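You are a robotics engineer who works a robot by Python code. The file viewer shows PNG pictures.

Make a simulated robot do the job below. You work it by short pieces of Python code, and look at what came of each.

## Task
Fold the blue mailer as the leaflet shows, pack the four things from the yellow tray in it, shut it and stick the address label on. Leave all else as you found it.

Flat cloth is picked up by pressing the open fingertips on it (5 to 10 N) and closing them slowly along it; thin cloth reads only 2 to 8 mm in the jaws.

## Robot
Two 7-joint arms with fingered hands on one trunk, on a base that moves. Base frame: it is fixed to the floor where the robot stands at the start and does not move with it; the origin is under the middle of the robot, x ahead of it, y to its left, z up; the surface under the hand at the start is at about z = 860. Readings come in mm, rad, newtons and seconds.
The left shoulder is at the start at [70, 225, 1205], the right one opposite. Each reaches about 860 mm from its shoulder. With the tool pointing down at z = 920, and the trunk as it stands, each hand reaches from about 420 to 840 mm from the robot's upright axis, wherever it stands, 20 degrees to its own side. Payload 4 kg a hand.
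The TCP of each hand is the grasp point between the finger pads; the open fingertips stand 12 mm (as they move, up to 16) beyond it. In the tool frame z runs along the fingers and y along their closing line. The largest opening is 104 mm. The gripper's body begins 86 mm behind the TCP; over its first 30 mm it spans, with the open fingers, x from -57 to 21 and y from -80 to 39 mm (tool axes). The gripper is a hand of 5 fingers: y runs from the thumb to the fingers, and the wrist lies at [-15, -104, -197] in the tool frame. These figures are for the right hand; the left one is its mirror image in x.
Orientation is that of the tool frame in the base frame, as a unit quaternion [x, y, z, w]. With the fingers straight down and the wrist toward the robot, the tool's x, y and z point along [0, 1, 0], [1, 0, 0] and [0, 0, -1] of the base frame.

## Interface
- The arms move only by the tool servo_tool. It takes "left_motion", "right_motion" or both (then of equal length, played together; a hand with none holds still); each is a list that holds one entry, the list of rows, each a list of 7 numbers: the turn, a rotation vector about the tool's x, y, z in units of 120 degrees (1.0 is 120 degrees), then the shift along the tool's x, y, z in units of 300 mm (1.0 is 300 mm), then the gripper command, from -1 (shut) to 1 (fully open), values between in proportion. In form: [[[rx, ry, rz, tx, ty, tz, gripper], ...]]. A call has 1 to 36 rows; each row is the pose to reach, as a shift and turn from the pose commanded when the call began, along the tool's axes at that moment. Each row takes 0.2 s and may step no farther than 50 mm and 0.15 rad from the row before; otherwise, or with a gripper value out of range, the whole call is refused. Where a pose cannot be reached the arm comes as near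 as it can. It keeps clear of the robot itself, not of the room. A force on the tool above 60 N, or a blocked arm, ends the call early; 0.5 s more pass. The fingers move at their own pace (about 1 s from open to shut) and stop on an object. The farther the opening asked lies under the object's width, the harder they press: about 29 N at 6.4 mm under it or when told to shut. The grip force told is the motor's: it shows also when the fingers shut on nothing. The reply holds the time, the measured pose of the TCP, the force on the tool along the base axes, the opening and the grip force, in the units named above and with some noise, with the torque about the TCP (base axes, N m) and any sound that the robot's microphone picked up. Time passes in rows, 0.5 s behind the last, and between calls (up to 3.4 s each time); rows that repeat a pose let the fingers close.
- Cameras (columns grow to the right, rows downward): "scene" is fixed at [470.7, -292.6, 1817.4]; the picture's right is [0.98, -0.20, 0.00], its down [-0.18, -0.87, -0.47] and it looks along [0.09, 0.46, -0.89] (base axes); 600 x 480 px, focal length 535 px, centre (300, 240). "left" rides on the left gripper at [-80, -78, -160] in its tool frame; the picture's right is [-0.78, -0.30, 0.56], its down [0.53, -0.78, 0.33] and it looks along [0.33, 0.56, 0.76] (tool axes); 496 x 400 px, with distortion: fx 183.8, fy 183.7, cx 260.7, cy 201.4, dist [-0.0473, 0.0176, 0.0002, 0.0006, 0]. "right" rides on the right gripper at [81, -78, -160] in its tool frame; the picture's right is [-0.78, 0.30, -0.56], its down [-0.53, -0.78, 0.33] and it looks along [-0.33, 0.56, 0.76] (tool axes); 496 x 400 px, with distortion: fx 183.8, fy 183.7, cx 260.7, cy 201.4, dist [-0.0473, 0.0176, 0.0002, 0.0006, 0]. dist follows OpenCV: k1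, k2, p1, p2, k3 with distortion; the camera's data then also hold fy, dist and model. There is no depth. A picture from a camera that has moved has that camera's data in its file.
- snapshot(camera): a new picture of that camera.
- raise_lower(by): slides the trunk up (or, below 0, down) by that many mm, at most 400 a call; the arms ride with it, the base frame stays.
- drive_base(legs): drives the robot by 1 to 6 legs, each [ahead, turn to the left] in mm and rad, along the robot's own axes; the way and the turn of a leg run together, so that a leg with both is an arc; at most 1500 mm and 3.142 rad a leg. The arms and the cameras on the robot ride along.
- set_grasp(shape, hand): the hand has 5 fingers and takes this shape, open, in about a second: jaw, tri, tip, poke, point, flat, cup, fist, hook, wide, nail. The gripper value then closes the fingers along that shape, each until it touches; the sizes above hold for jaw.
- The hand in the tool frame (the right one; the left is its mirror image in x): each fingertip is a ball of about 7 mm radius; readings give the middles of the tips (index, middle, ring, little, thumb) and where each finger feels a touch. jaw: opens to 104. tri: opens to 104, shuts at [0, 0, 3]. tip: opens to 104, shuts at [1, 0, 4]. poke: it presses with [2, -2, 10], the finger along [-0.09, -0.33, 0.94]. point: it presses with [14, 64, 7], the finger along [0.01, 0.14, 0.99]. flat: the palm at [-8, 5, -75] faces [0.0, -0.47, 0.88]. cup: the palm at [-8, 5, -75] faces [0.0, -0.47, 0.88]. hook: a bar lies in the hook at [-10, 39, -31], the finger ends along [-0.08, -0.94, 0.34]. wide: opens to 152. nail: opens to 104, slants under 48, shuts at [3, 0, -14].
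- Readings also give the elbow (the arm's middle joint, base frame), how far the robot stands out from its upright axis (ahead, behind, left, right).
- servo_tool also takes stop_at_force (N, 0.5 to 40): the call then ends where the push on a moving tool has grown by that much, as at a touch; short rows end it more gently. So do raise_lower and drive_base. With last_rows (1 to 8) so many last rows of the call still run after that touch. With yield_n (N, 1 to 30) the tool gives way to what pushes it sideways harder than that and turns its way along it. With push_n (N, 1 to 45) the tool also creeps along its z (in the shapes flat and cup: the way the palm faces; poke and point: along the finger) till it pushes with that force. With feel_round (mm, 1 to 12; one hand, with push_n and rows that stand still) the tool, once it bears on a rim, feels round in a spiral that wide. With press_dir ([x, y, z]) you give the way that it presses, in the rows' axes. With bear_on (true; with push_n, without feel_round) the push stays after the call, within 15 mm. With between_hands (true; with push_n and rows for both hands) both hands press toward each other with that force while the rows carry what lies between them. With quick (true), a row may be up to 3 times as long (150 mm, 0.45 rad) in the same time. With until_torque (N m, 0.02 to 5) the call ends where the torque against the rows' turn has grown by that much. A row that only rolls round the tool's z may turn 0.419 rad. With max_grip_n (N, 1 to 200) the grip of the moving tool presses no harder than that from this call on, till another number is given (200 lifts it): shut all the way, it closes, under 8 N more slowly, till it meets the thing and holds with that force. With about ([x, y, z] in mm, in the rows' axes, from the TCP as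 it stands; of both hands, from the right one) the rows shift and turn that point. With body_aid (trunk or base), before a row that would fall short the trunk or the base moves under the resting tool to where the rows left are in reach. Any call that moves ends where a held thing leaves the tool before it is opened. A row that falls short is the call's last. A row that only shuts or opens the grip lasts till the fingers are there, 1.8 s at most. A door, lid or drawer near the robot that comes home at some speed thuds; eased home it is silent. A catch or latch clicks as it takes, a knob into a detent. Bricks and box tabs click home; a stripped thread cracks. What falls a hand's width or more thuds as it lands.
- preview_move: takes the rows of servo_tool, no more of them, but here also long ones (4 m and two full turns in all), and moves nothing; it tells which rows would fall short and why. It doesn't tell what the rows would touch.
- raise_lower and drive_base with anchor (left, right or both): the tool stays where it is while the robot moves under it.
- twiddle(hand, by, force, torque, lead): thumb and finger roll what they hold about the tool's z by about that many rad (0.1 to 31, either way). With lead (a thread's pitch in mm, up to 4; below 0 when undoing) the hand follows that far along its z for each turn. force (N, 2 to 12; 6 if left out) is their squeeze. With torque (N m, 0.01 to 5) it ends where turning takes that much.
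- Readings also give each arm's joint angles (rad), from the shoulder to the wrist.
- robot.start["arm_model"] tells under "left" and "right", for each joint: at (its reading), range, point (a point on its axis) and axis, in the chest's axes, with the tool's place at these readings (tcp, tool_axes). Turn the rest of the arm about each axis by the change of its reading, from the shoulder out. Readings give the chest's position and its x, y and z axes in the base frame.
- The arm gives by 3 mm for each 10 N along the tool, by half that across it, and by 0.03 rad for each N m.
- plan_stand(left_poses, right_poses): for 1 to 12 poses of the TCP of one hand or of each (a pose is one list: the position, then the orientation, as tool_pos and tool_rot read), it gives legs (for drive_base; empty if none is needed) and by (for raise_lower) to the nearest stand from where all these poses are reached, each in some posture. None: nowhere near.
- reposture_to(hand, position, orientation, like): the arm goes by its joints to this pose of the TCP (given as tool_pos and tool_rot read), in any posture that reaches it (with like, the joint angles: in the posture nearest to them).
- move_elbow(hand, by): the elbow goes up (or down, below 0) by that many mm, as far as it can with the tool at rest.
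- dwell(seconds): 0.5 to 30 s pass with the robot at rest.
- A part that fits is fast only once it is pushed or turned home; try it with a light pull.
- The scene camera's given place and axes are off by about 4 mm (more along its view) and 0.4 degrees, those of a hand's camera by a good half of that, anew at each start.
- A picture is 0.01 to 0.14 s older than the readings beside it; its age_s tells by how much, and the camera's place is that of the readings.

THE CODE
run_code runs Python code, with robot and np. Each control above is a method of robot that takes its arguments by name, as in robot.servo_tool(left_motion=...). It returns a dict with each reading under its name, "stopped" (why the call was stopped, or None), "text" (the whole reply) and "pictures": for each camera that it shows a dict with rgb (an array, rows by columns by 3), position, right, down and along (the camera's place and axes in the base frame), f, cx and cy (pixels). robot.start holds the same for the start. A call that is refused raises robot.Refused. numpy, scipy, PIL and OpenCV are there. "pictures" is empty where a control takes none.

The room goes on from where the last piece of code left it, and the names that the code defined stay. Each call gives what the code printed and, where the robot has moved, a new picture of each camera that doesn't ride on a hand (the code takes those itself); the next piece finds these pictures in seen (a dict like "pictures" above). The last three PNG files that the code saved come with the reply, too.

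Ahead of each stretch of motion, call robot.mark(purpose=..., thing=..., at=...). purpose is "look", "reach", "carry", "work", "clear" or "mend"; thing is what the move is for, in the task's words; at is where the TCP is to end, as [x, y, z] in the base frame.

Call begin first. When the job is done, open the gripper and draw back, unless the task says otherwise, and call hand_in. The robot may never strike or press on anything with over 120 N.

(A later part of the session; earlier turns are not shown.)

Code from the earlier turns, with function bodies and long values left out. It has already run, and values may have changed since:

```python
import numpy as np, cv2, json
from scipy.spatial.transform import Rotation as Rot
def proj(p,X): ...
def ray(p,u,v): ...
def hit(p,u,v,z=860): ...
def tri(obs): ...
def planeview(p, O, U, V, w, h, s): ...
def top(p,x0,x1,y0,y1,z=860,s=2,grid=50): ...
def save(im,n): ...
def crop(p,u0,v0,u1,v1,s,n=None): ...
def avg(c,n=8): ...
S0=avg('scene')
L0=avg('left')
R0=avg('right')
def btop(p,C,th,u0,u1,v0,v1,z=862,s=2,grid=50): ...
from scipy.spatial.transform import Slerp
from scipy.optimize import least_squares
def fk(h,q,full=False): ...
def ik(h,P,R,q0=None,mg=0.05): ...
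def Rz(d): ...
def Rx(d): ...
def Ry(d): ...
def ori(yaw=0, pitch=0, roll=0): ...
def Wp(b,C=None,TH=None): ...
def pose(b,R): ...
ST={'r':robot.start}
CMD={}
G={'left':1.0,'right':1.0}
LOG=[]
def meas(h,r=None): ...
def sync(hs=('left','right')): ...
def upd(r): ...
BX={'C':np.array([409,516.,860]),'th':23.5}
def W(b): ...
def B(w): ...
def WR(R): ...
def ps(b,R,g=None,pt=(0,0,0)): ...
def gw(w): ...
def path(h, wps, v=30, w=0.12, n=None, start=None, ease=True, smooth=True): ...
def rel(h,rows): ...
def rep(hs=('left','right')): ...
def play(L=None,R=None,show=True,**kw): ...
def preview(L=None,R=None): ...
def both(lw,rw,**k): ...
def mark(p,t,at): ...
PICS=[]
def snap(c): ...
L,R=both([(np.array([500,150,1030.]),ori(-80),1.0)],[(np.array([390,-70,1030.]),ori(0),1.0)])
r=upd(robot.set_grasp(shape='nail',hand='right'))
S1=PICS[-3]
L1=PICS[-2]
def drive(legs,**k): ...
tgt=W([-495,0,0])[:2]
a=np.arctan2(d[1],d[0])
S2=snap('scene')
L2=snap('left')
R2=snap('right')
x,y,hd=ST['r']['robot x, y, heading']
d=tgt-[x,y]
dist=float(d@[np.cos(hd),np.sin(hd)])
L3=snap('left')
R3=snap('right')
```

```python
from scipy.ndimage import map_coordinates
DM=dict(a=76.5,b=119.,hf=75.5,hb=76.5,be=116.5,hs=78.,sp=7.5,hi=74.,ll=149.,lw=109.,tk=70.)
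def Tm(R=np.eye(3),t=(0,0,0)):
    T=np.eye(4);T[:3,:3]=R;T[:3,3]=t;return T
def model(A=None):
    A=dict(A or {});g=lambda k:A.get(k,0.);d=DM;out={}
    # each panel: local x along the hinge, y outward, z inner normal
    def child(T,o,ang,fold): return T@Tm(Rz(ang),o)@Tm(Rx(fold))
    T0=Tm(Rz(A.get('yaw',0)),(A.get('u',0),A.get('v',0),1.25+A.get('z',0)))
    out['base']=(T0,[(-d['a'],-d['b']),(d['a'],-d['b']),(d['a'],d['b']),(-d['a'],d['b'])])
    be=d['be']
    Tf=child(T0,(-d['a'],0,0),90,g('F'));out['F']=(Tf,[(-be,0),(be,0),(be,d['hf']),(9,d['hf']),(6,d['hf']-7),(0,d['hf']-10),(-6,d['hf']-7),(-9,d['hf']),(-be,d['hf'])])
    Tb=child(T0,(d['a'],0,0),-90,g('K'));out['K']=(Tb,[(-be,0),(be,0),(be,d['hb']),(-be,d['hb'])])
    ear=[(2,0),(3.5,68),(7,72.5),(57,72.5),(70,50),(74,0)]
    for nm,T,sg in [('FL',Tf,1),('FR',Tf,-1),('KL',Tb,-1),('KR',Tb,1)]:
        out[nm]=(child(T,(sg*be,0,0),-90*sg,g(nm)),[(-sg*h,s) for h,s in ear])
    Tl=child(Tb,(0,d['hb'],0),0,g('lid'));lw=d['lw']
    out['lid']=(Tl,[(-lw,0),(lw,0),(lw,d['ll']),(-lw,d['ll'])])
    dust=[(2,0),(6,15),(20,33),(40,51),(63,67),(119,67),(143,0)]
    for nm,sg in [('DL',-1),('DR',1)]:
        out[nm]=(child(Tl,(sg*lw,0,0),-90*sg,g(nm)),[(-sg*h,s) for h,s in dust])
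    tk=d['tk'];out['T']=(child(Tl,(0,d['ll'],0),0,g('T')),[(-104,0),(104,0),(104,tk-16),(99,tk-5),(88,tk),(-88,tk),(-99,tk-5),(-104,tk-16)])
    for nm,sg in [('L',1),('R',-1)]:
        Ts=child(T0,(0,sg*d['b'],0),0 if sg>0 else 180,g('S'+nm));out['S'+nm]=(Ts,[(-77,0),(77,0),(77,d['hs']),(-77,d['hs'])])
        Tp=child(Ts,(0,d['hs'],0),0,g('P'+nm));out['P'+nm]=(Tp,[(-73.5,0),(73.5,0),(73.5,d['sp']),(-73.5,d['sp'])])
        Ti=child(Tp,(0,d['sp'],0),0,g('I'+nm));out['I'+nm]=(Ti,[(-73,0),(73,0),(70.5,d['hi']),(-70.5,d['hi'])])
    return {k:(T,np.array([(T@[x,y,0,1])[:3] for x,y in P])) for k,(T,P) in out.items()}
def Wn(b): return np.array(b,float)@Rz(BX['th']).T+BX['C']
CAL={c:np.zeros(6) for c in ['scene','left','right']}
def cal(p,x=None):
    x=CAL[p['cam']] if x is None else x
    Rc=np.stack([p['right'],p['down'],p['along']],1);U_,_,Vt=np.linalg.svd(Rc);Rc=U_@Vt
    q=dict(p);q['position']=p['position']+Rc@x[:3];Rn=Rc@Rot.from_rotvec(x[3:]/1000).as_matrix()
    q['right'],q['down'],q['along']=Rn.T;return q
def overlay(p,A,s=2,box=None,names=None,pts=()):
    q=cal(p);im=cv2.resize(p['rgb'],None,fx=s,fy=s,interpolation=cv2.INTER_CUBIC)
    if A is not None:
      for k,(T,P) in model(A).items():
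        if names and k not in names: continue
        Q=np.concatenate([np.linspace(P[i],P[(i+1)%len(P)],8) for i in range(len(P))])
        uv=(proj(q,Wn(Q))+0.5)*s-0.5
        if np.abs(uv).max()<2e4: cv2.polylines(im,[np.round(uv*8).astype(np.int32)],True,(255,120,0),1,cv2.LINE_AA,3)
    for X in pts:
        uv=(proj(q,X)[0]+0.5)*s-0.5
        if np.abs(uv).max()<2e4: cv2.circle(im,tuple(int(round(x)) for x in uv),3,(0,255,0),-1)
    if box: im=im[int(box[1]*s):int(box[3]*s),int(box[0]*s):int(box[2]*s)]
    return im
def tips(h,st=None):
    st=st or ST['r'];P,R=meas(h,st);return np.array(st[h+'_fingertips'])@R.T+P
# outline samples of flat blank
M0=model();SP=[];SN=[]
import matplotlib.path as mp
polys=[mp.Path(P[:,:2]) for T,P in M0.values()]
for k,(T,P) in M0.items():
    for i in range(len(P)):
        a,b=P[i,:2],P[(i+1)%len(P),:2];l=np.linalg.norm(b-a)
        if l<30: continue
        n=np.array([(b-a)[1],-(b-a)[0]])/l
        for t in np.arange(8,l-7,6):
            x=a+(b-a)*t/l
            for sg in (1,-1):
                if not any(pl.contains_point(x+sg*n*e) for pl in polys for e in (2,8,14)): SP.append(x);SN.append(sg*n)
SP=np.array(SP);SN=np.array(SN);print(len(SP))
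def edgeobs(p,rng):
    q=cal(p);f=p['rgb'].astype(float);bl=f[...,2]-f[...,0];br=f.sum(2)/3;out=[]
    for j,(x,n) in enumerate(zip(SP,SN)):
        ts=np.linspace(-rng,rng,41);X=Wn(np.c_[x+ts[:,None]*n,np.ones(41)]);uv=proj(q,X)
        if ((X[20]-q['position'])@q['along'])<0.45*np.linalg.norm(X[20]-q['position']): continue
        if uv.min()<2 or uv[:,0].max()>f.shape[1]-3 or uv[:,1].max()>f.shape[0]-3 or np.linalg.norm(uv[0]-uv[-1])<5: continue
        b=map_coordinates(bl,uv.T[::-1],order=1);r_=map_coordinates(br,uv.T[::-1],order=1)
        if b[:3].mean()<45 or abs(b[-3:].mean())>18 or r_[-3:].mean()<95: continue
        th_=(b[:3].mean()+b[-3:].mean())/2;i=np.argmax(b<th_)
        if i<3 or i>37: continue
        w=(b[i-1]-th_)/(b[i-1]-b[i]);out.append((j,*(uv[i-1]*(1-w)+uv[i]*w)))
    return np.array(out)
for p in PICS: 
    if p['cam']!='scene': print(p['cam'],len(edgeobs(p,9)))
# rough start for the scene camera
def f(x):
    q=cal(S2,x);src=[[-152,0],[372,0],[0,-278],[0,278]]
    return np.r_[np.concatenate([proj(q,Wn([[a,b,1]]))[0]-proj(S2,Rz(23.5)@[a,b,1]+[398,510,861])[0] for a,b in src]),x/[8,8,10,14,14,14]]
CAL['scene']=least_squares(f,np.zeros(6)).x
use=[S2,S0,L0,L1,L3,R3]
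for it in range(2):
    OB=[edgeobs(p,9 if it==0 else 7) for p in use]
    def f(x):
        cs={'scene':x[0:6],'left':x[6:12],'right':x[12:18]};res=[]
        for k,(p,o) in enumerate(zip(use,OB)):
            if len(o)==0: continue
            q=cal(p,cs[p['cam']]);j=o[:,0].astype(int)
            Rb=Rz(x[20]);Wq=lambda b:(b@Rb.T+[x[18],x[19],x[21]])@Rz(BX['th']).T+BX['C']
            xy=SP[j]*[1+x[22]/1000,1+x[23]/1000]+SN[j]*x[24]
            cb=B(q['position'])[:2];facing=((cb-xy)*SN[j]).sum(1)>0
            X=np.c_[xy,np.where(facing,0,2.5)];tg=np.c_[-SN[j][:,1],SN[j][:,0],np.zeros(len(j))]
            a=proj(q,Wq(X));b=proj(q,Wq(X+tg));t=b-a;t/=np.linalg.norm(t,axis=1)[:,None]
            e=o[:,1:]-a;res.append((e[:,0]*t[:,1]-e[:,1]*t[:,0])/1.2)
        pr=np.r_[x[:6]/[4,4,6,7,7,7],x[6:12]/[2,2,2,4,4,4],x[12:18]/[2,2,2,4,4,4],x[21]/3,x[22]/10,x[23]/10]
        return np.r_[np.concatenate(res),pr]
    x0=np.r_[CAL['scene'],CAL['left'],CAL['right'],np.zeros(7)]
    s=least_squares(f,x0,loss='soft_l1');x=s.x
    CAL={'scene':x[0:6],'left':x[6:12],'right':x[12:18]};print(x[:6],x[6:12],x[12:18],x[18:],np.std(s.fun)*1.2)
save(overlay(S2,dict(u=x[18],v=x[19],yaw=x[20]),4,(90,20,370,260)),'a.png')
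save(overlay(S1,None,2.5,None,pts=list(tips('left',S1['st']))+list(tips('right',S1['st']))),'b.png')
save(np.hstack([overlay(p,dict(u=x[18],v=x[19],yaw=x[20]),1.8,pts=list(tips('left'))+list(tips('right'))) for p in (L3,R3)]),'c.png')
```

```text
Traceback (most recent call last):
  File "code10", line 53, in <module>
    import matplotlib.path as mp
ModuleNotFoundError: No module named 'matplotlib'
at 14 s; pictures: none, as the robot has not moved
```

```python
M0=model();SP=[];SN=[]
polys=[P[:,:2].astype(np.float32) for T,P in M0.values()]
for k,(T,P) in M0.items():
    for i in range(len(P)):
        a,b=P[i,:2],P[(i+1)%len(P),:2];l=np.linalg.norm(b-a)
        if l<30: continue
        n=np.array([(b-a)[1],-(b-a)[0]])/l
        for t in np.arange(8,l-7,6):
            x=a+(b-a)*t/l
            for sg in (1,-1):
                if not any(cv2.pointPolygonTest(pl,tuple(map(float,x+sg*n*e)),False)>=0 for pl in polys for e in (2,8,14)): SP.append(x);SN.append(sg*n)
SP=np.array(SP);SN=np.array(SN);print(len(SP))
def edgeobs(p,rng):
    q=cal(p);f=p['rgb'].astype(float);bl=f[...,2]-f[...,0];br=f.sum(2)/3;out=[]
    for j,(x,n) in enumerate(zip(SP,SN)):
        ts=np.linspace(-rng,rng,41);X=Wn(np.c_[x+ts[:,None]*n,np.ones(41)]);uv=proj(q,X)
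        if ((X[20]-q['position'])@q['along'])<0.45*np.linalg.norm(X[20]-q['position']): continue
        if uv.min()<2 or uv[:,0].max()>f.shape[1]-3 or uv[:,1].max()>f.shape[0]-3 or np.linalg.norm(uv[0]-uv[-1])<4: continue
        b=map_coordinates(bl,uv.T[::-1],order=1);r_=map_coordinates(br,uv.T[::-1],order=1)
        if b[:3].mean()<45 or abs(b[-3:].mean())>18 or r_[-3:].mean()<95: continue
        th_=(b[:3].mean()+b[-3:].mean())/2;i=np.argmax(b<th_)
        if i<3 or i>37: continue
        w=(b[i-1]-th_)/(b[i-1]-b[i]);out.append((j,*(uv[i-1]*(1-w)+uv[i]*w)))
    return np.array(out)
def f(x):
    q=cal(S2,x);src=[[-152,0],[372,0],[0,-278],[0,278]]
    return np.r_[np.concatenate([proj(q,Wn([[a,b,1]]))[0]-proj(S2,Rz(23.5)@[a,b,1]+[398,510,861])[0] for a,b in src]),x/[8,8,10,14,14,14]]
CAL['scene']=least_squares(f,np.zeros(6)).x
use=[S2,S0,L0,L1,L3,R3]
for it in range(2):
    OB=[edgeobs(p,9 if it==0 else 7) for p in use];print([len(o) for o in OB])
    def f(x):
        cs={'scene':x[0:6],'left':x[6:12],'right':x[12:18]};res=[]
        for k,(p,o) in enumerate(zip(use,OB)):
            if len(o)==0: continue
            q=cal(p,cs[p['cam']]);j=o[:,0].astype(int)
            Rb=Rz(x[20]);Wq=lambda b:(b@Rb.T+[x[18],x[19],x[21]])@Rz(BX['th']).T+BX['C']
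            xy=SP[j]*[1+x[22]/1000,1+x[23]/1000]+SN[j]*x[24]
            cb=B(q['position'])[:2];facing=((cb-xy)*SN[j]).sum(1)>0
            X=np.c_[xy,np.where(facing,0,2.5)];tg=np.c_[-SN[j][:,1],SN[j][:,0],np.zeros(len(j))]
            a=proj(q,Wq(X));b=proj(q,Wq(X+tg));t=b-a;t/=np.linalg.norm(t,axis=1)[:,None]
            e=o[:,1:]-a;res.append((e[:,0]*t[:,1]-e[:,1]*t[:,0])/1.2)
        pr=np.r_[x[:6]/[4,4,6,7,7,7],x[6:12]/[2,2,2,4,4,4],x[12:18]/[2,2,2,4,4,4],x[21]/3,x[22]/10,x[23]/10]
        return np.r_[np.concatenate(res),pr]
    x0=np.r_[CAL['scene'],CAL['left'],CAL['right'],np.zeros(7)]
    s=least_squares(f,x0,loss='soft_l1');x=s.x
    CAL={'scene':x[0:6],'left':x[6:12],'right':x[12:18]};print(x[:6],x[6:12],x[12:18],x[18:],np.std(s.fun)*1.2)
save(overlay(S2,dict(u=x[18],v=x[19],yaw=x[20]),4,(90,20,370,260)),'a.png')
save(overlay(S1,None,2.5,None,pts=list(tips('left',S1['st']))+list(tips('right',S1['st']))),'b.png')
save(np.hstack([overlay(p,dict(u=x[18],v=x[19],yaw=x[20]),1.8,pts=list(tips('left'))+list(tips('right'))) for p in (L3,R3)]),'c.png')
```

```text
235
[192, 181, 105, 33, 133, 119]
[2.12 0.97 0.53 6.22 4.92 1.78] [ 1.    2.08 -2.31 -0.9  -1.99  0.05] [ 0.16  0.24  0.02  3.33  0.72 -0.62] [-0.18  3.17 -0.18 -0.01  4.63  3.17 -0.41] 0.2283654150392744
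[186, 178, 96, 35, 119, 103]
[ 3.18  1.74 -0.4   6.88  4.08  2.52] [ 1.42  1.69 -2.25 -1.93 -3.28  0.92] [ 0.39  0.07  0.09  3.29  0.43 -0.75] [ 0.04  3.02 -0.19 -0.1   5.09  2.83 -0.38] 0.22485680173910738
at 14 s; pictures: a.png, b.png, c.png
```

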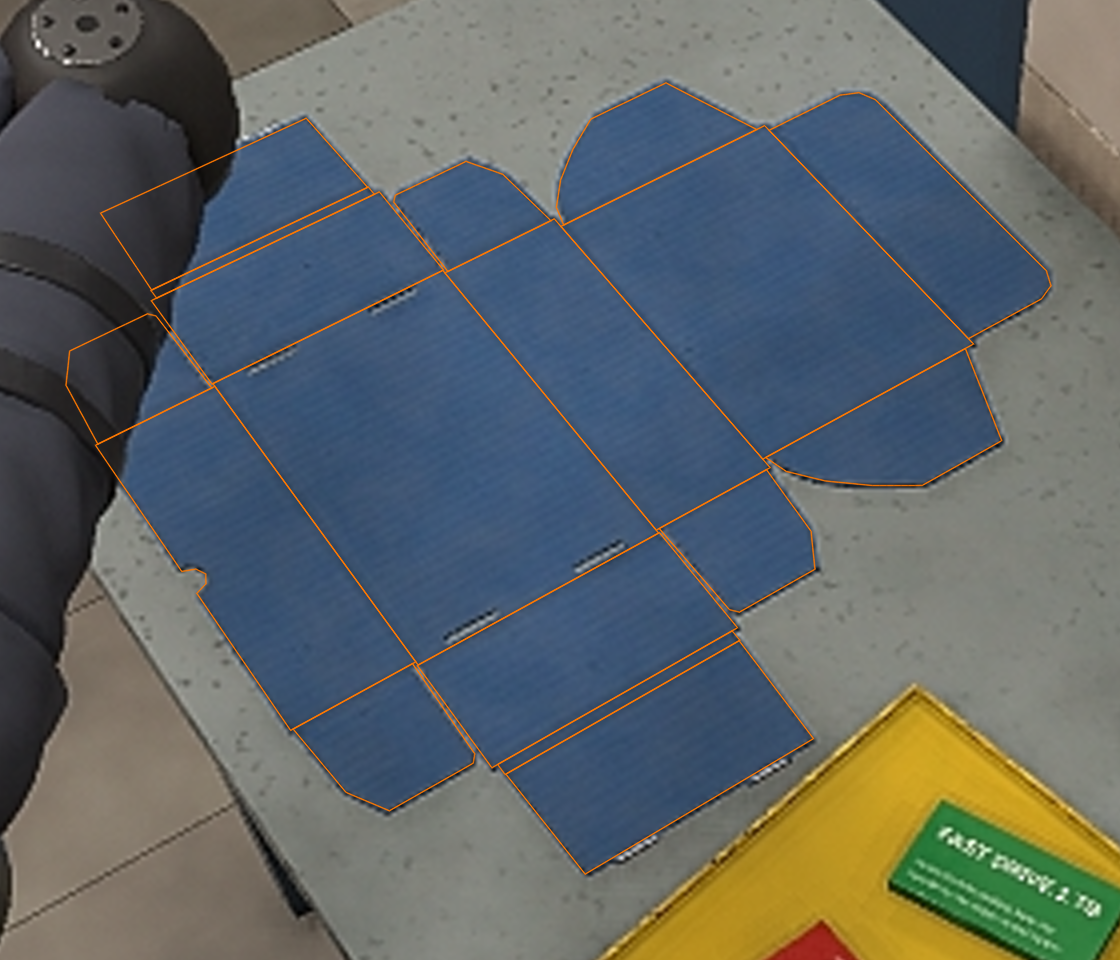

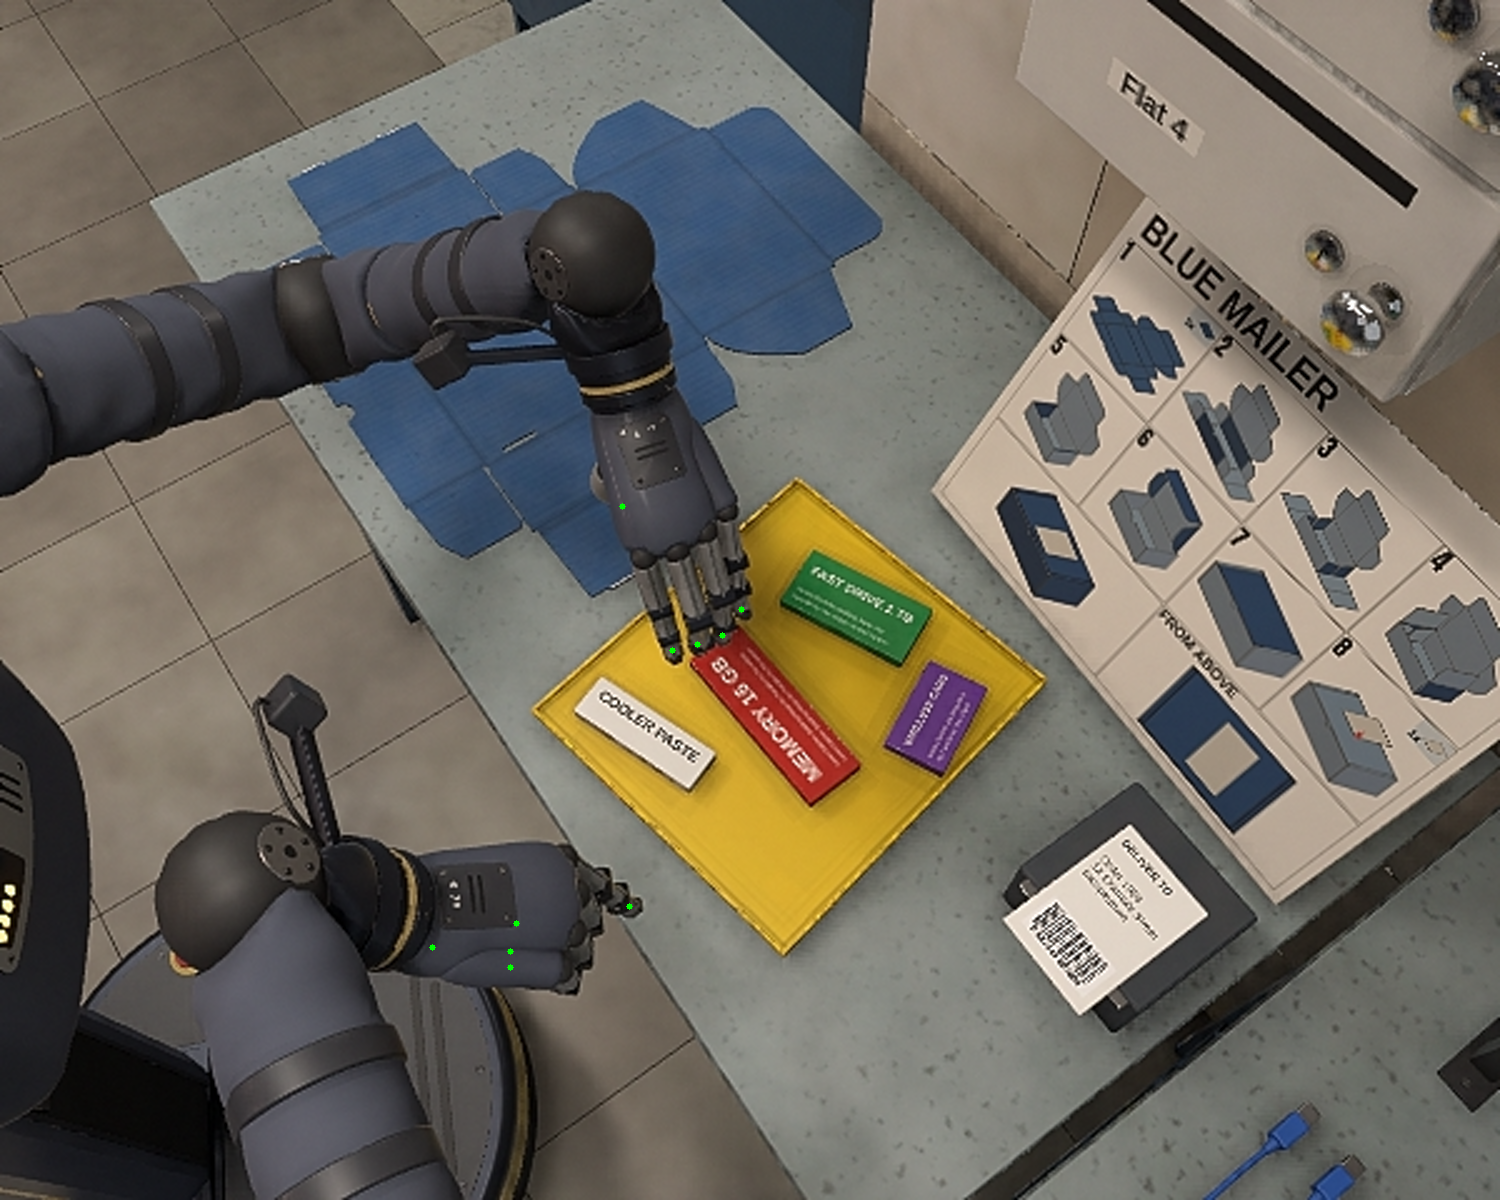

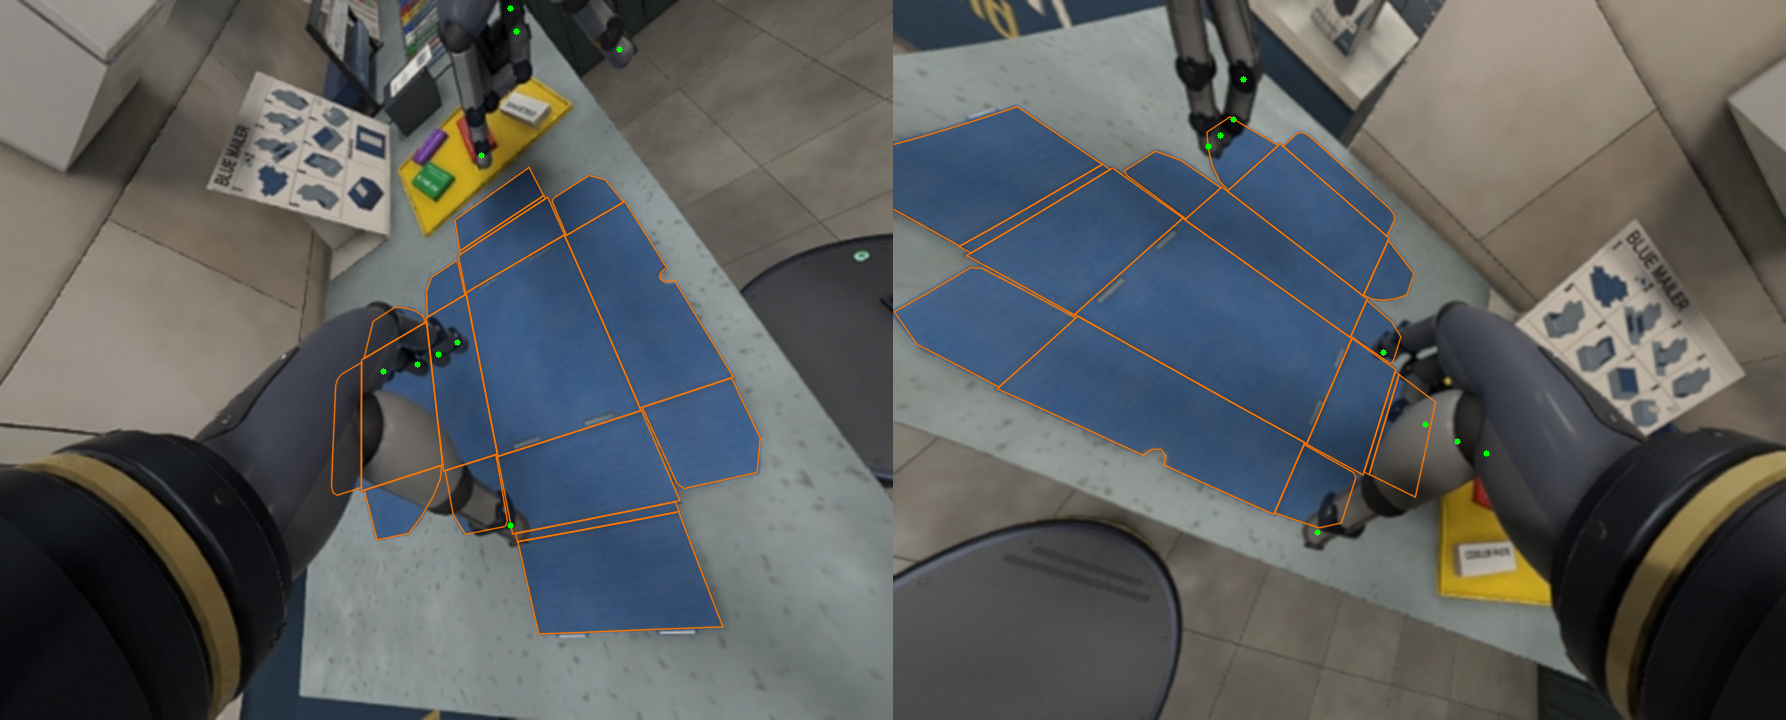

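```python
BX['C']=W([0,3,0]);BX['th']=23.3
DM.update(a=76.8,hb=77.,ll=149.7,hf=75.6)
L,R=both([ps([20,105,24],ori(-90),1.0)],[ps([-142,-45,26],ori(0),gw(44))])
preview(L,R)
mark('reach','blue mailer',W([-142,-45,26]))
r=play(L,R)
r=play(L=path('left',[ps([20,105,6],ori(-90))],v=4,ease=False),stop_at_force=6)
print(r['right_fingertips'],r['left_fingertips'],r['right_elbow'],r['chest position'])
def look(A=None,s=1.8,n='a.png',names=None,pts=True):
    global pl,pr,psn
    pl=snap('left');pr=snap('right');psn=snap('scene')
    T=list(tips('left'))+list(tips('right')) if pts else []
    save(np.hstack([overlay(p,A,s,pts=T,names=names) for p in (pl,pr)]),n)
look()
```

```text
every row is in reach
left fingertips at the last pose, as now bent (base frame): [[402.0, 567.0, 881.0], [418.0, 573.0, 880.0], [434.0, 579.0, 884.0], [447.0, 587.0, 903.0], [362.0, 677.0, 882.0]]
right fingertips at the last pose, as now bent (base frame): [[348.0, 444.0, 883.0], [294.0, 411.0, 932.0], [298.0, 395.0, 940.0], [302.0, 384.0, 947.0], [239.0, 397.0, 883.0]]
t 15.9 ["left joints allow a turn about the tool's z of: [2.443, -2.269]", "right joints allow a turn about the tool's z of: [1.047, -1.571]"]
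L box[ 19.38 104.18  23.1 ] err[-0.62 -0.82 -0.9 ] rot[-0.07 -0.25 -0.13] F[-0.09  0.8   0.3 ] w103.5 gf0.0 {}
R box[-142.02  -44.07   25.6 ] err[-0.02  0.93 -0.4 ] rot[0.   0.   0.04] F[-0.43  0.51  0.2 ] w42.6 gf0.1 {}
STOPPED: stopped in row 5 (left hand): the force on the tool changed by as much as was asked; the commanded pose now lies on the row's line, as far along as the tool got
t 17.5 ['left_touch: [-, [8.6, 61.5, 11.3], -, -, -]', "left joints allow a turn about the tool's z of: [2.269, -2.443]", "stopped in row 5 (left hand): the force on the tool changed by as much as was asked; the commanded pose now lies on the row's line, as far along as the tool got"]
L box[ 19.83 104.2   14.5 ] err[0. 0. 0.] rot[0. 0. 0.] F[0.43 0.25 2.5 ] w103.5 gf0.0 {'left_touch': [None, [8.6, 61.5, 11.3], None, None, None]}
R box[-142.06  -44.16   26.  ] err[-0.06  0.84  0.  ] rot[-0.1   0.06  0.04] F[-0.34  0.47 -0.5 ] w44.4 gf0.1 {}
[[1.5, 29.1, -14.1], [-9.1, -4.0, -48.5], [-24.7, -6.4, -55.5], [-36.2, -8.8, -62.1], [0.9, -29.3, -14.9]] [[-6.1, 57.6, 2.8], [10.9, 59.4, 3.8], [27.8, 60.6, 0.0], [43.0, 56.8, -19.1], [0.4, -59.3, 1.7]] [428.0, 152.9, 1125.5] [-47.9, 310.8, 1205.4]
at 17 s; pictures: scene, a.png
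```

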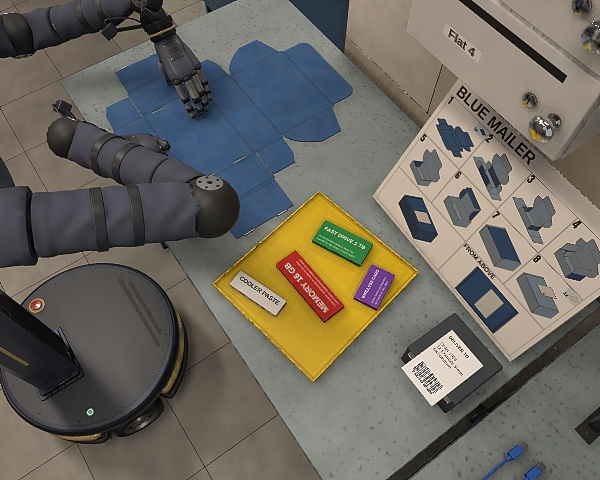

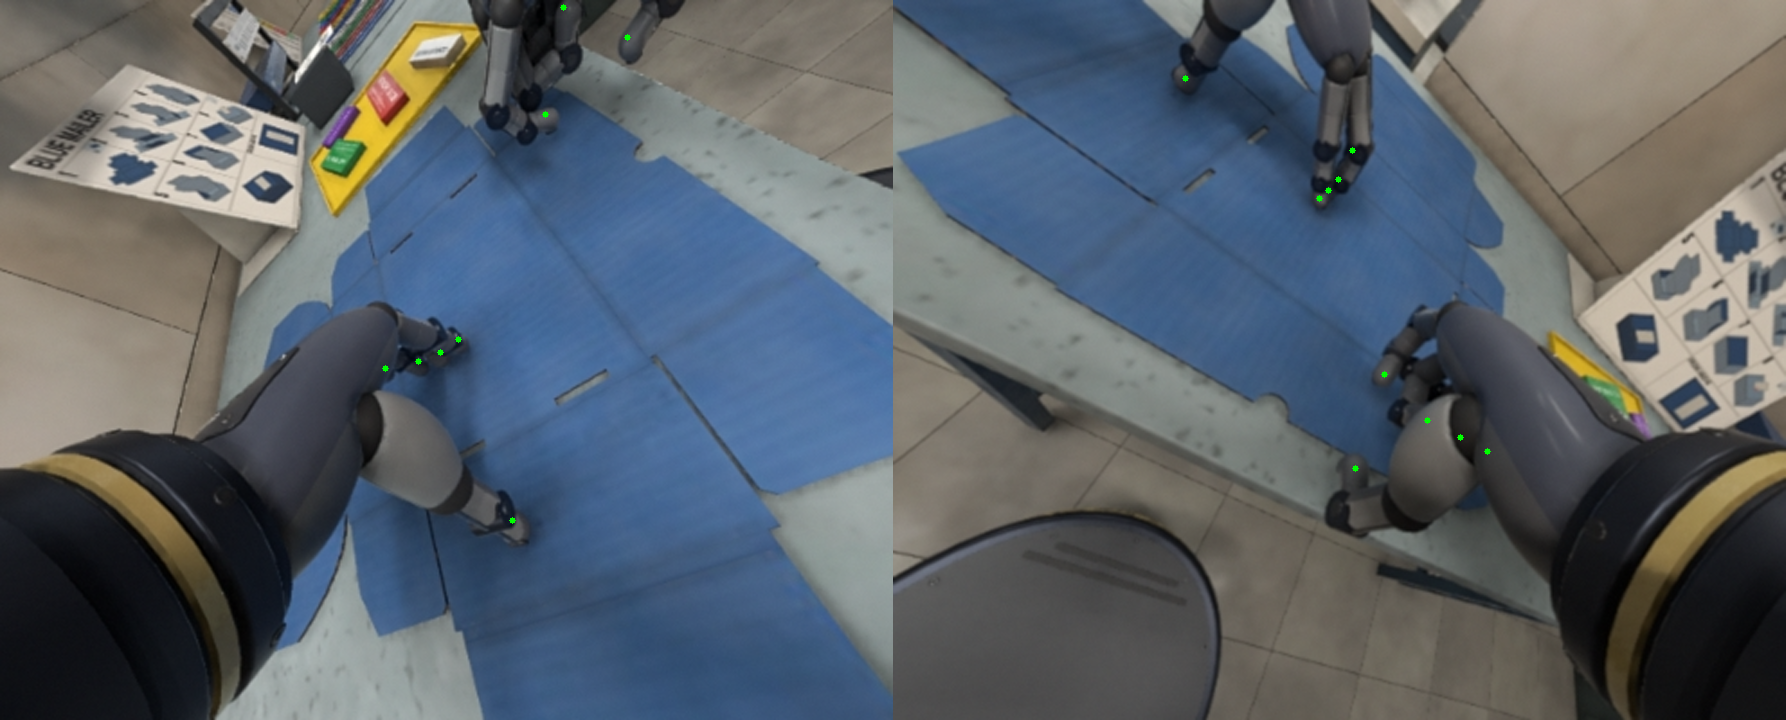

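```python
q=cal(pl);P,Rm=meas('right')
# side view in the tool's y-z plane
a=planeview(q,P+Rm@[0,80,-70],-Rm[:,1],Rm[:,2],160,100,7).copy()
for y in range(-80,81,10):
    for z in range(-70,31,10): cv2.circle(a,((80-y)*7,(z+70)*7),3 if y==0 or z==0 else 1,(255,255,0),-1)
q=cal(pr)
b=planeview(q,P+Rm@[0,80,-70],-Rm[:,1],Rm[:,2],160,100,7).copy()
for y in range(-80,81,10):
    for z in range(-70,31,10): cv2.circle(b,((80-y)*7,(z+70)*7),3 if y==0 or z==0 else 1,(255,255,0),-1)
save(np.vstack([a,b]),'a.png')
```

```text
at 17 s; pictures: a.png
```

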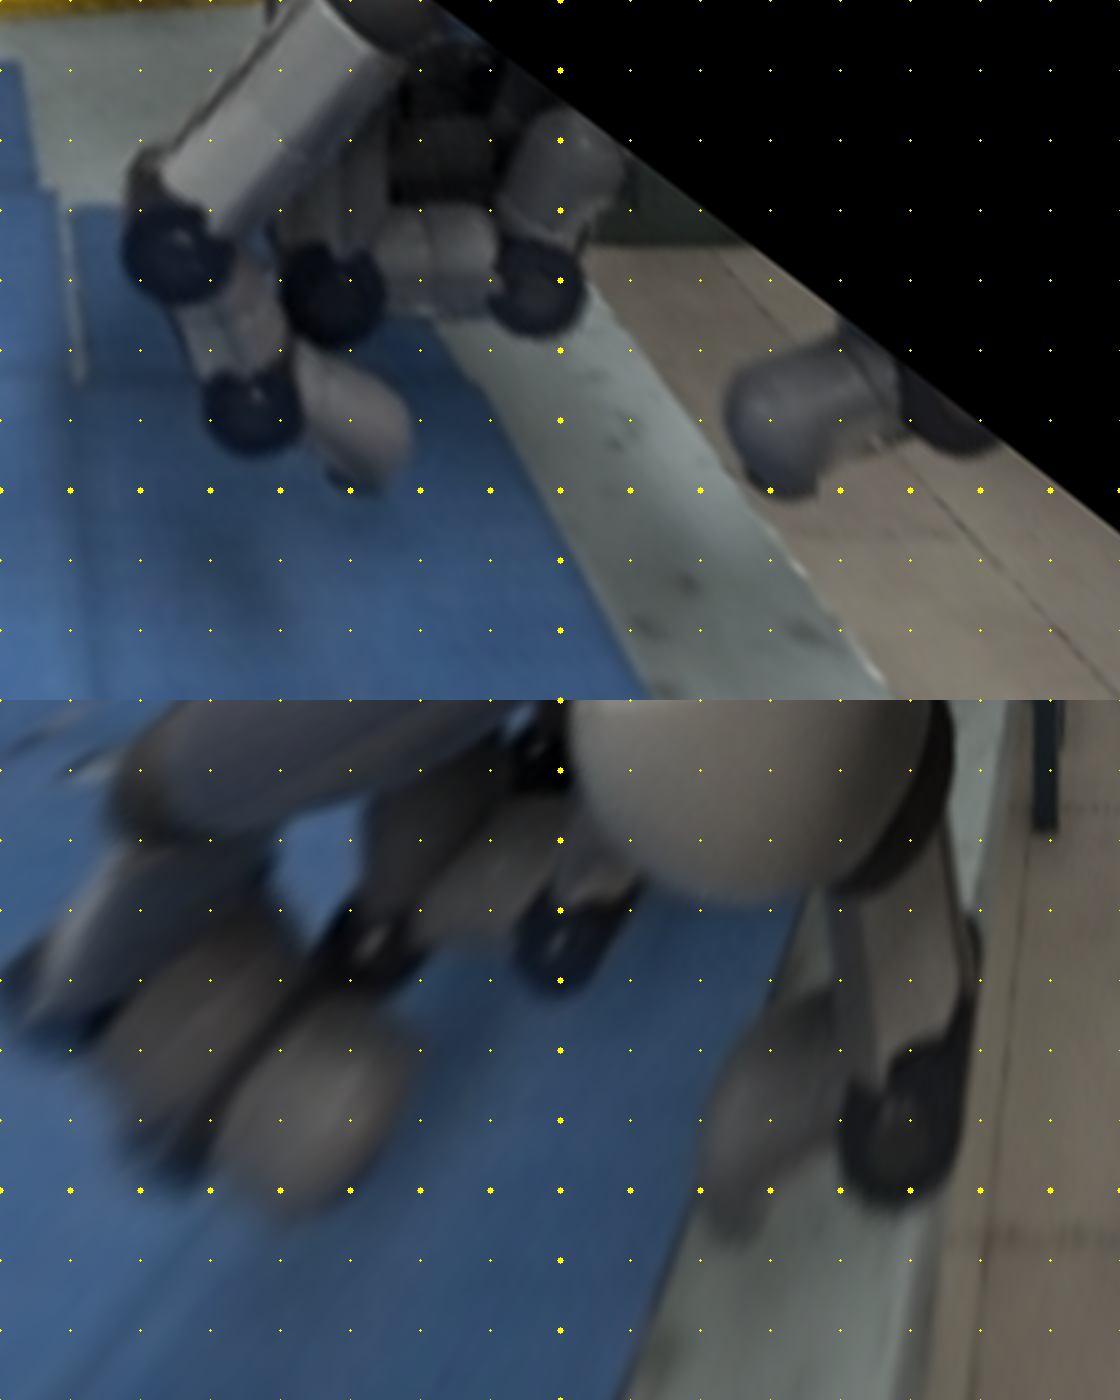

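```python
def still(h,n,g=None): return [(CMD[h][0],CMD[h][1],G[h] if g is None else g)]*n
def ptb(h,pt,cmd=False):
    P,R=CMD[h] if cmd else meas(h);return B(P+R@np.array(pt,float))
NT=np.array([0.9,-27,-4.4])
mark('work','blue mailer: front wall',W([-135,-45,8]))
r=play(L=still('left',5),R=None,push_n=12,bear_on=True)
r=play(R=path('right',[ps([-160,-45,7],ori(0,20),pt=NT)],v=12,w=0.1),show=False)
r=play(R=path('right',[ps([-160,-45,-4],ori(0,20),pt=NT)],v=2,ease=False),stop_at_force=2)
print(ptb('right',NT),r['right_fingertips'])
look()
```

```text
t 18.8 ['left_mean force: [-0.21, 2.53, 9.36]', 'left_still pressing with: 12', 'left_touch: [-, [8.5, 62.0, 11.4], -, -, [-0.8, -61.1, 8.6]]', 'right_mean force: [0.1, 0.11, -0.11]', "left joints allow a turn about the tool's z of: [2.269, -2.443]"]
L box[ 20.65 104.83  13.3 ] err[0. 0. 0.] rot[0. 0. 0.] F[ 0.98  2.52 11.2 ] w103.5 gf0.0 {'left_touch': [None, [8.5, 62.0, 11.4], None, None, [-0.8, -61.1, 8.6]]}
R box[-144.07  -44.28   26.2 ] err[-2.07  0.72  0.2 ] rot[-0.1   0.06  0.04] F[-0.2  -0.46 -0.6 ] w44.4 gf0.2 {}
STOPPED: stopped in row 5 (right hand): the force on the tool changed by as much as was asked; the commanded pose now lies on the row's line, as far along as the tool got
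t 22.2 ['left_still pressing with: 12', 'left_touch: [-, [8.5, 61.6, 10.9], -, -, [0.5, -59.7, 7.8]]', 'right_touch: [-, -, -, -, [-1.6, -53.6, -13.6]]', "right joints allow a turn about the tool's z of: [0.0, -1.92]", "stopped in row 5 (right hand): the force on the tool changed by as much as was asked; the commanded pose now lies on the row's line, as far along as the tool got"]
L box[ 20.62 105.28  13.2 ] err[-0.03  0.45 -0.1 ] rot[-0.11 -0.02  0.11] F[ 0.66  4.07 12.4 ] w97.7 gf0.1 {'left_touch': [None, [8.5, 61.6, 10.9], None, None, [0.5, -59.7, 7.8]]}
R box[-133.83  -45.53    4.4 ] err[0. 0. 0.] rot[0. 0. 0.] F[0.33 0.51 0.8 ] w44.4 gf0.0 {'right_touch': [None, None, None, None, [-1.6, -53.6, -13.6]]}
[-160.71  -44.58   -0.65] [[1.5, 29.1, -14.1], [-9.1, -4.0, -48.5], [-24.7, -6.4, -55.5], [-36.2, -8.8, -62.1], [0.9, -29.3, -14.9]]
at 23 s; pictures: scene, a.png
```

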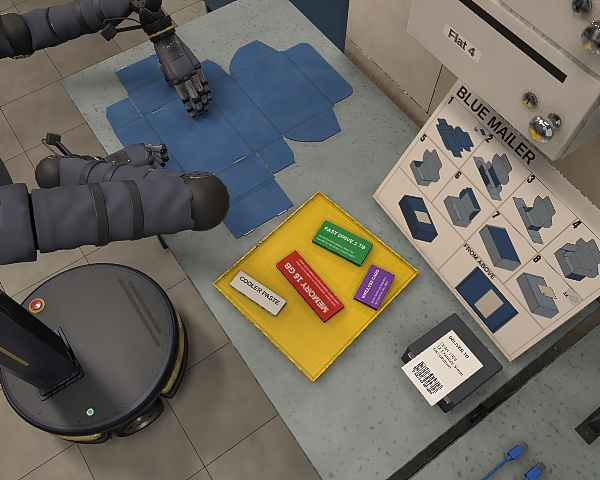

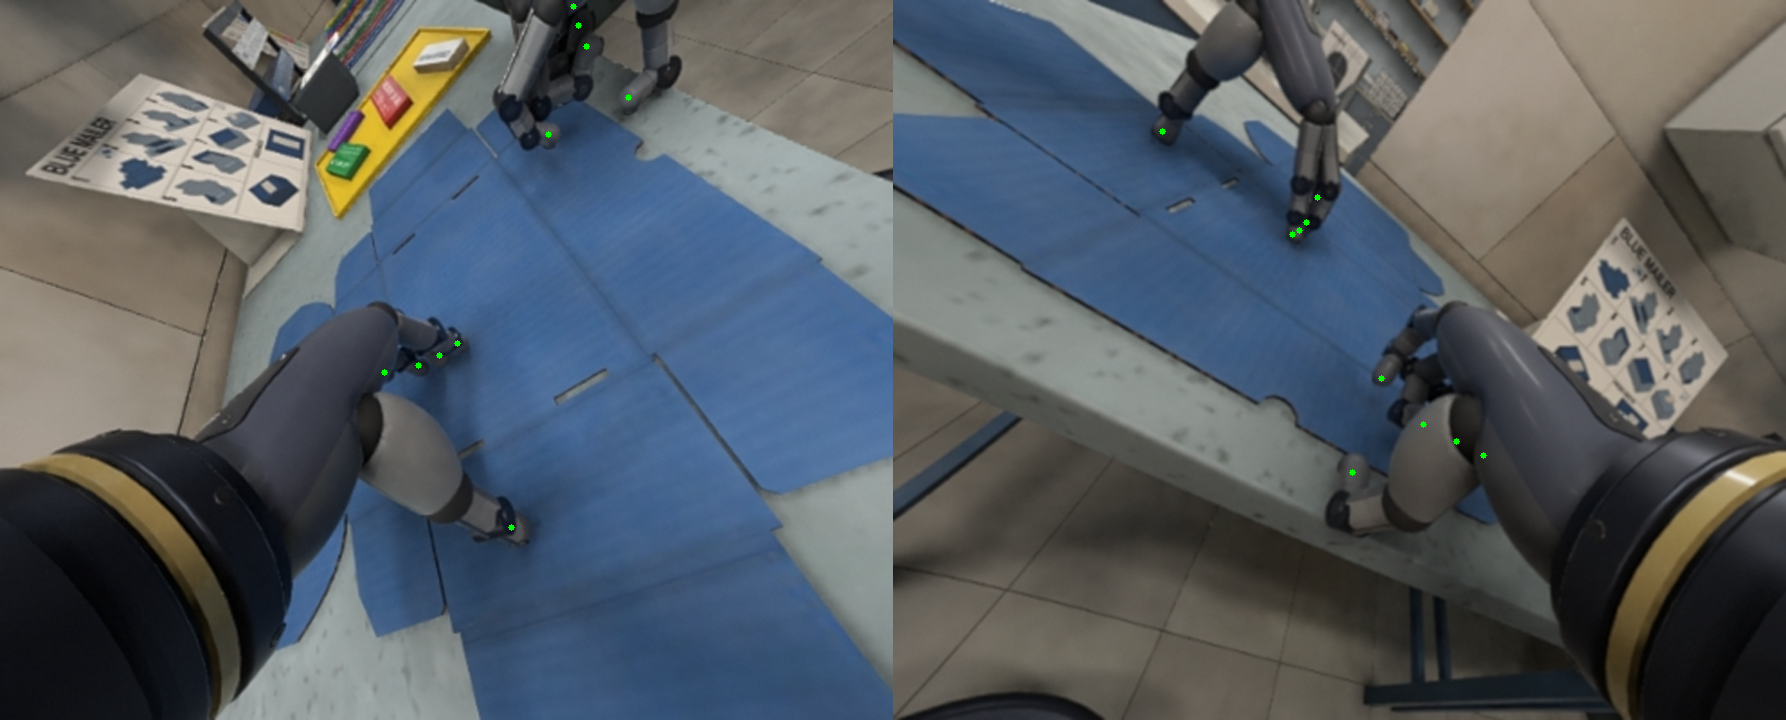

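```python
r=play(R=path('right',[ps([-160,-45,3],ori(0,8),pt=NT)],v=12,w=0.1),show=False)
r=play(R=path('right',[ps([-160,-45,-5],ori(0,8),pt=NT)],v=1.5,ease=False),stop_at_force=2.5)
print(ptb('right',NT),r['right_fingertips'],r['right_joint angles'])
for t in r.get('right_touch',[]):
    if t: print('touch',t,ptb('right',t))
```

```text
STOPPED: stopped in row 6 (right hand): the force on the tool changed by as much as was asked; the commanded pose now lies on the row's line, as far along as the tool got
t 28.5 ['left_still pressing with: 12', 'left_touch: [-, [7.8, 62.0, 10.8], -, -, [-1.7, -56.2, 9.3]]', "right joints allow a turn about the tool's z of: [0.873, -1.745]", "stopped in row 6 (right hand): the force on the tool changed by as much as was asked; the commanded pose now lies on the row's line, as far along as the tool got"]
L box[ 20.63 105.06  13.4 ] err[-0.01  0.22  0.1 ] rot[ 0.13 -0.09  0.11] F[ 0.58  3.89 11.8 ] w95.6 gf0.1 {'left_touch': [None, [7.8, 62.0, 10.8], None, None, [-1.7, -56.2, 9.3]]}
R box[-132.12  -45.61   -2.1 ] err[0. 0. 0.] rot[0. 0. 0.] F[0.   0.76 0.3 ] w44.4 gf0.0 {}
[-159.47  -44.72   -1.6 ] [[1.5, 29.1, -14.1], [-9.1, -4.0, -48.5], [-24.7, -6.4, -55.5], [-36.2, -8.8, -62.1], [0.9, -29.3, -14.9]] [1.262, 0.36, -2.005, 2.311, 0.291, -1.782, 2.056]
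at 29 s; pictures: scene
```

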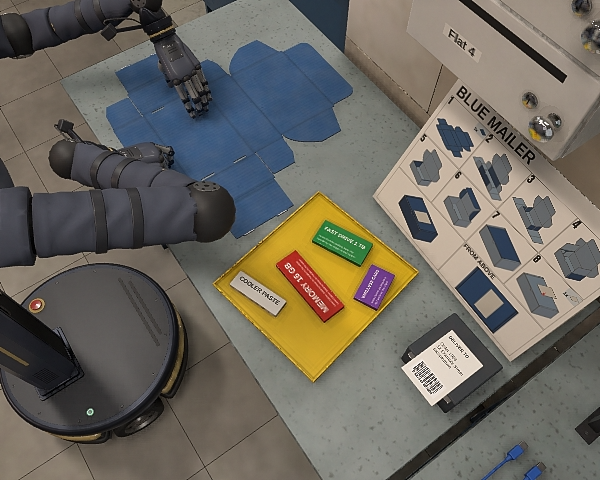

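```python
def touches(h):
    for i,t in enumerate(ST['r'].get(h+'_touch',[])):
        if t: print(' touch',h,i,t,ptb(h,t))
rows=path('right',[ps([-158,-45,-2.4],ori(0,8),pt=NT),ps([-147,-45,-2.4],ori(0,8),pt=NT)],v=2,ease=False,smooth=False)
r=play(R=rows,stop_at_force=6)
print(ptb('right',NT),r['right_fingertips']);touches('right')
def zoom(p,b,half=40,s=8):
    uv=proj(cal(p),W(b))[0];H,Wd=p['rgb'].shape[:2]
    im=cv2.getRectSubPix(p['rgb'],(2*half,2*half),tuple(map(float,uv)))
    return cv2.resize(im,None,fx=s,fy=s,interpolation=cv2.INTER_CUBIC)
look()
save(np.hstack([zoom(p,[-152,-40,5],50,7) for p in (pl,pr)]),'b.png')
```

```text
STOPPED: stopped in row 6 (right hand): the force on the tool changed by as much as was asked; the commanded pose now lies on the row's line, as far along as the tool got
t 32.5 ['left_still pressing with: 12', 'left_touch: [-, [8.7, 62.1, 10.6], -, -, [-1.2, -56.8, 9.4]]', 'right_touch: [-, -, -, -, [-2.2, -28.1, -6.8]]', "right joints allow a turn about the tool's z of: [0.873, -1.745]", "stopped in row 6 (right hand): the force on the tool changed by as much as was asked; the commanded pose now lies on the row's line, as far along as the tool got"]
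L box[ 20.51 104.78  13.3 ] err[-0.13 -0.05  0.  ] rot[ 0.13 -0.09  0.11] F[ 1.59  3.45 10.8 ] w95.6 gf0.0 {'left_touch': [None, [8.7, 62.1, 10.6], None, None, [-1.2, -56.8, 9.4]]}
R box[-127.79  -46.93   -1.9 ] err[0. 0. 0.] rot[0. 0. 0.] F[-3.01 -1.43  1.3 ] w44.2 gf0.1 {'right_touch': [None, None, None, None, [-2.2, -28.1, -6.8]]}
[-155.14  -46.05   -1.27] [[1.5, 29.1, -14.1], [-9.1, -4.0, -48.5], [-24.7, -6.4, -55.5], [-36.2, -8.8, -62.1], [0.9, -29.3, -14.9]]
 touch right 4 [-2.2, -28.1, -6.8] [-156.56  -49.13    0.99]
at 34 s; pictures: scene, a.png, b.png
```

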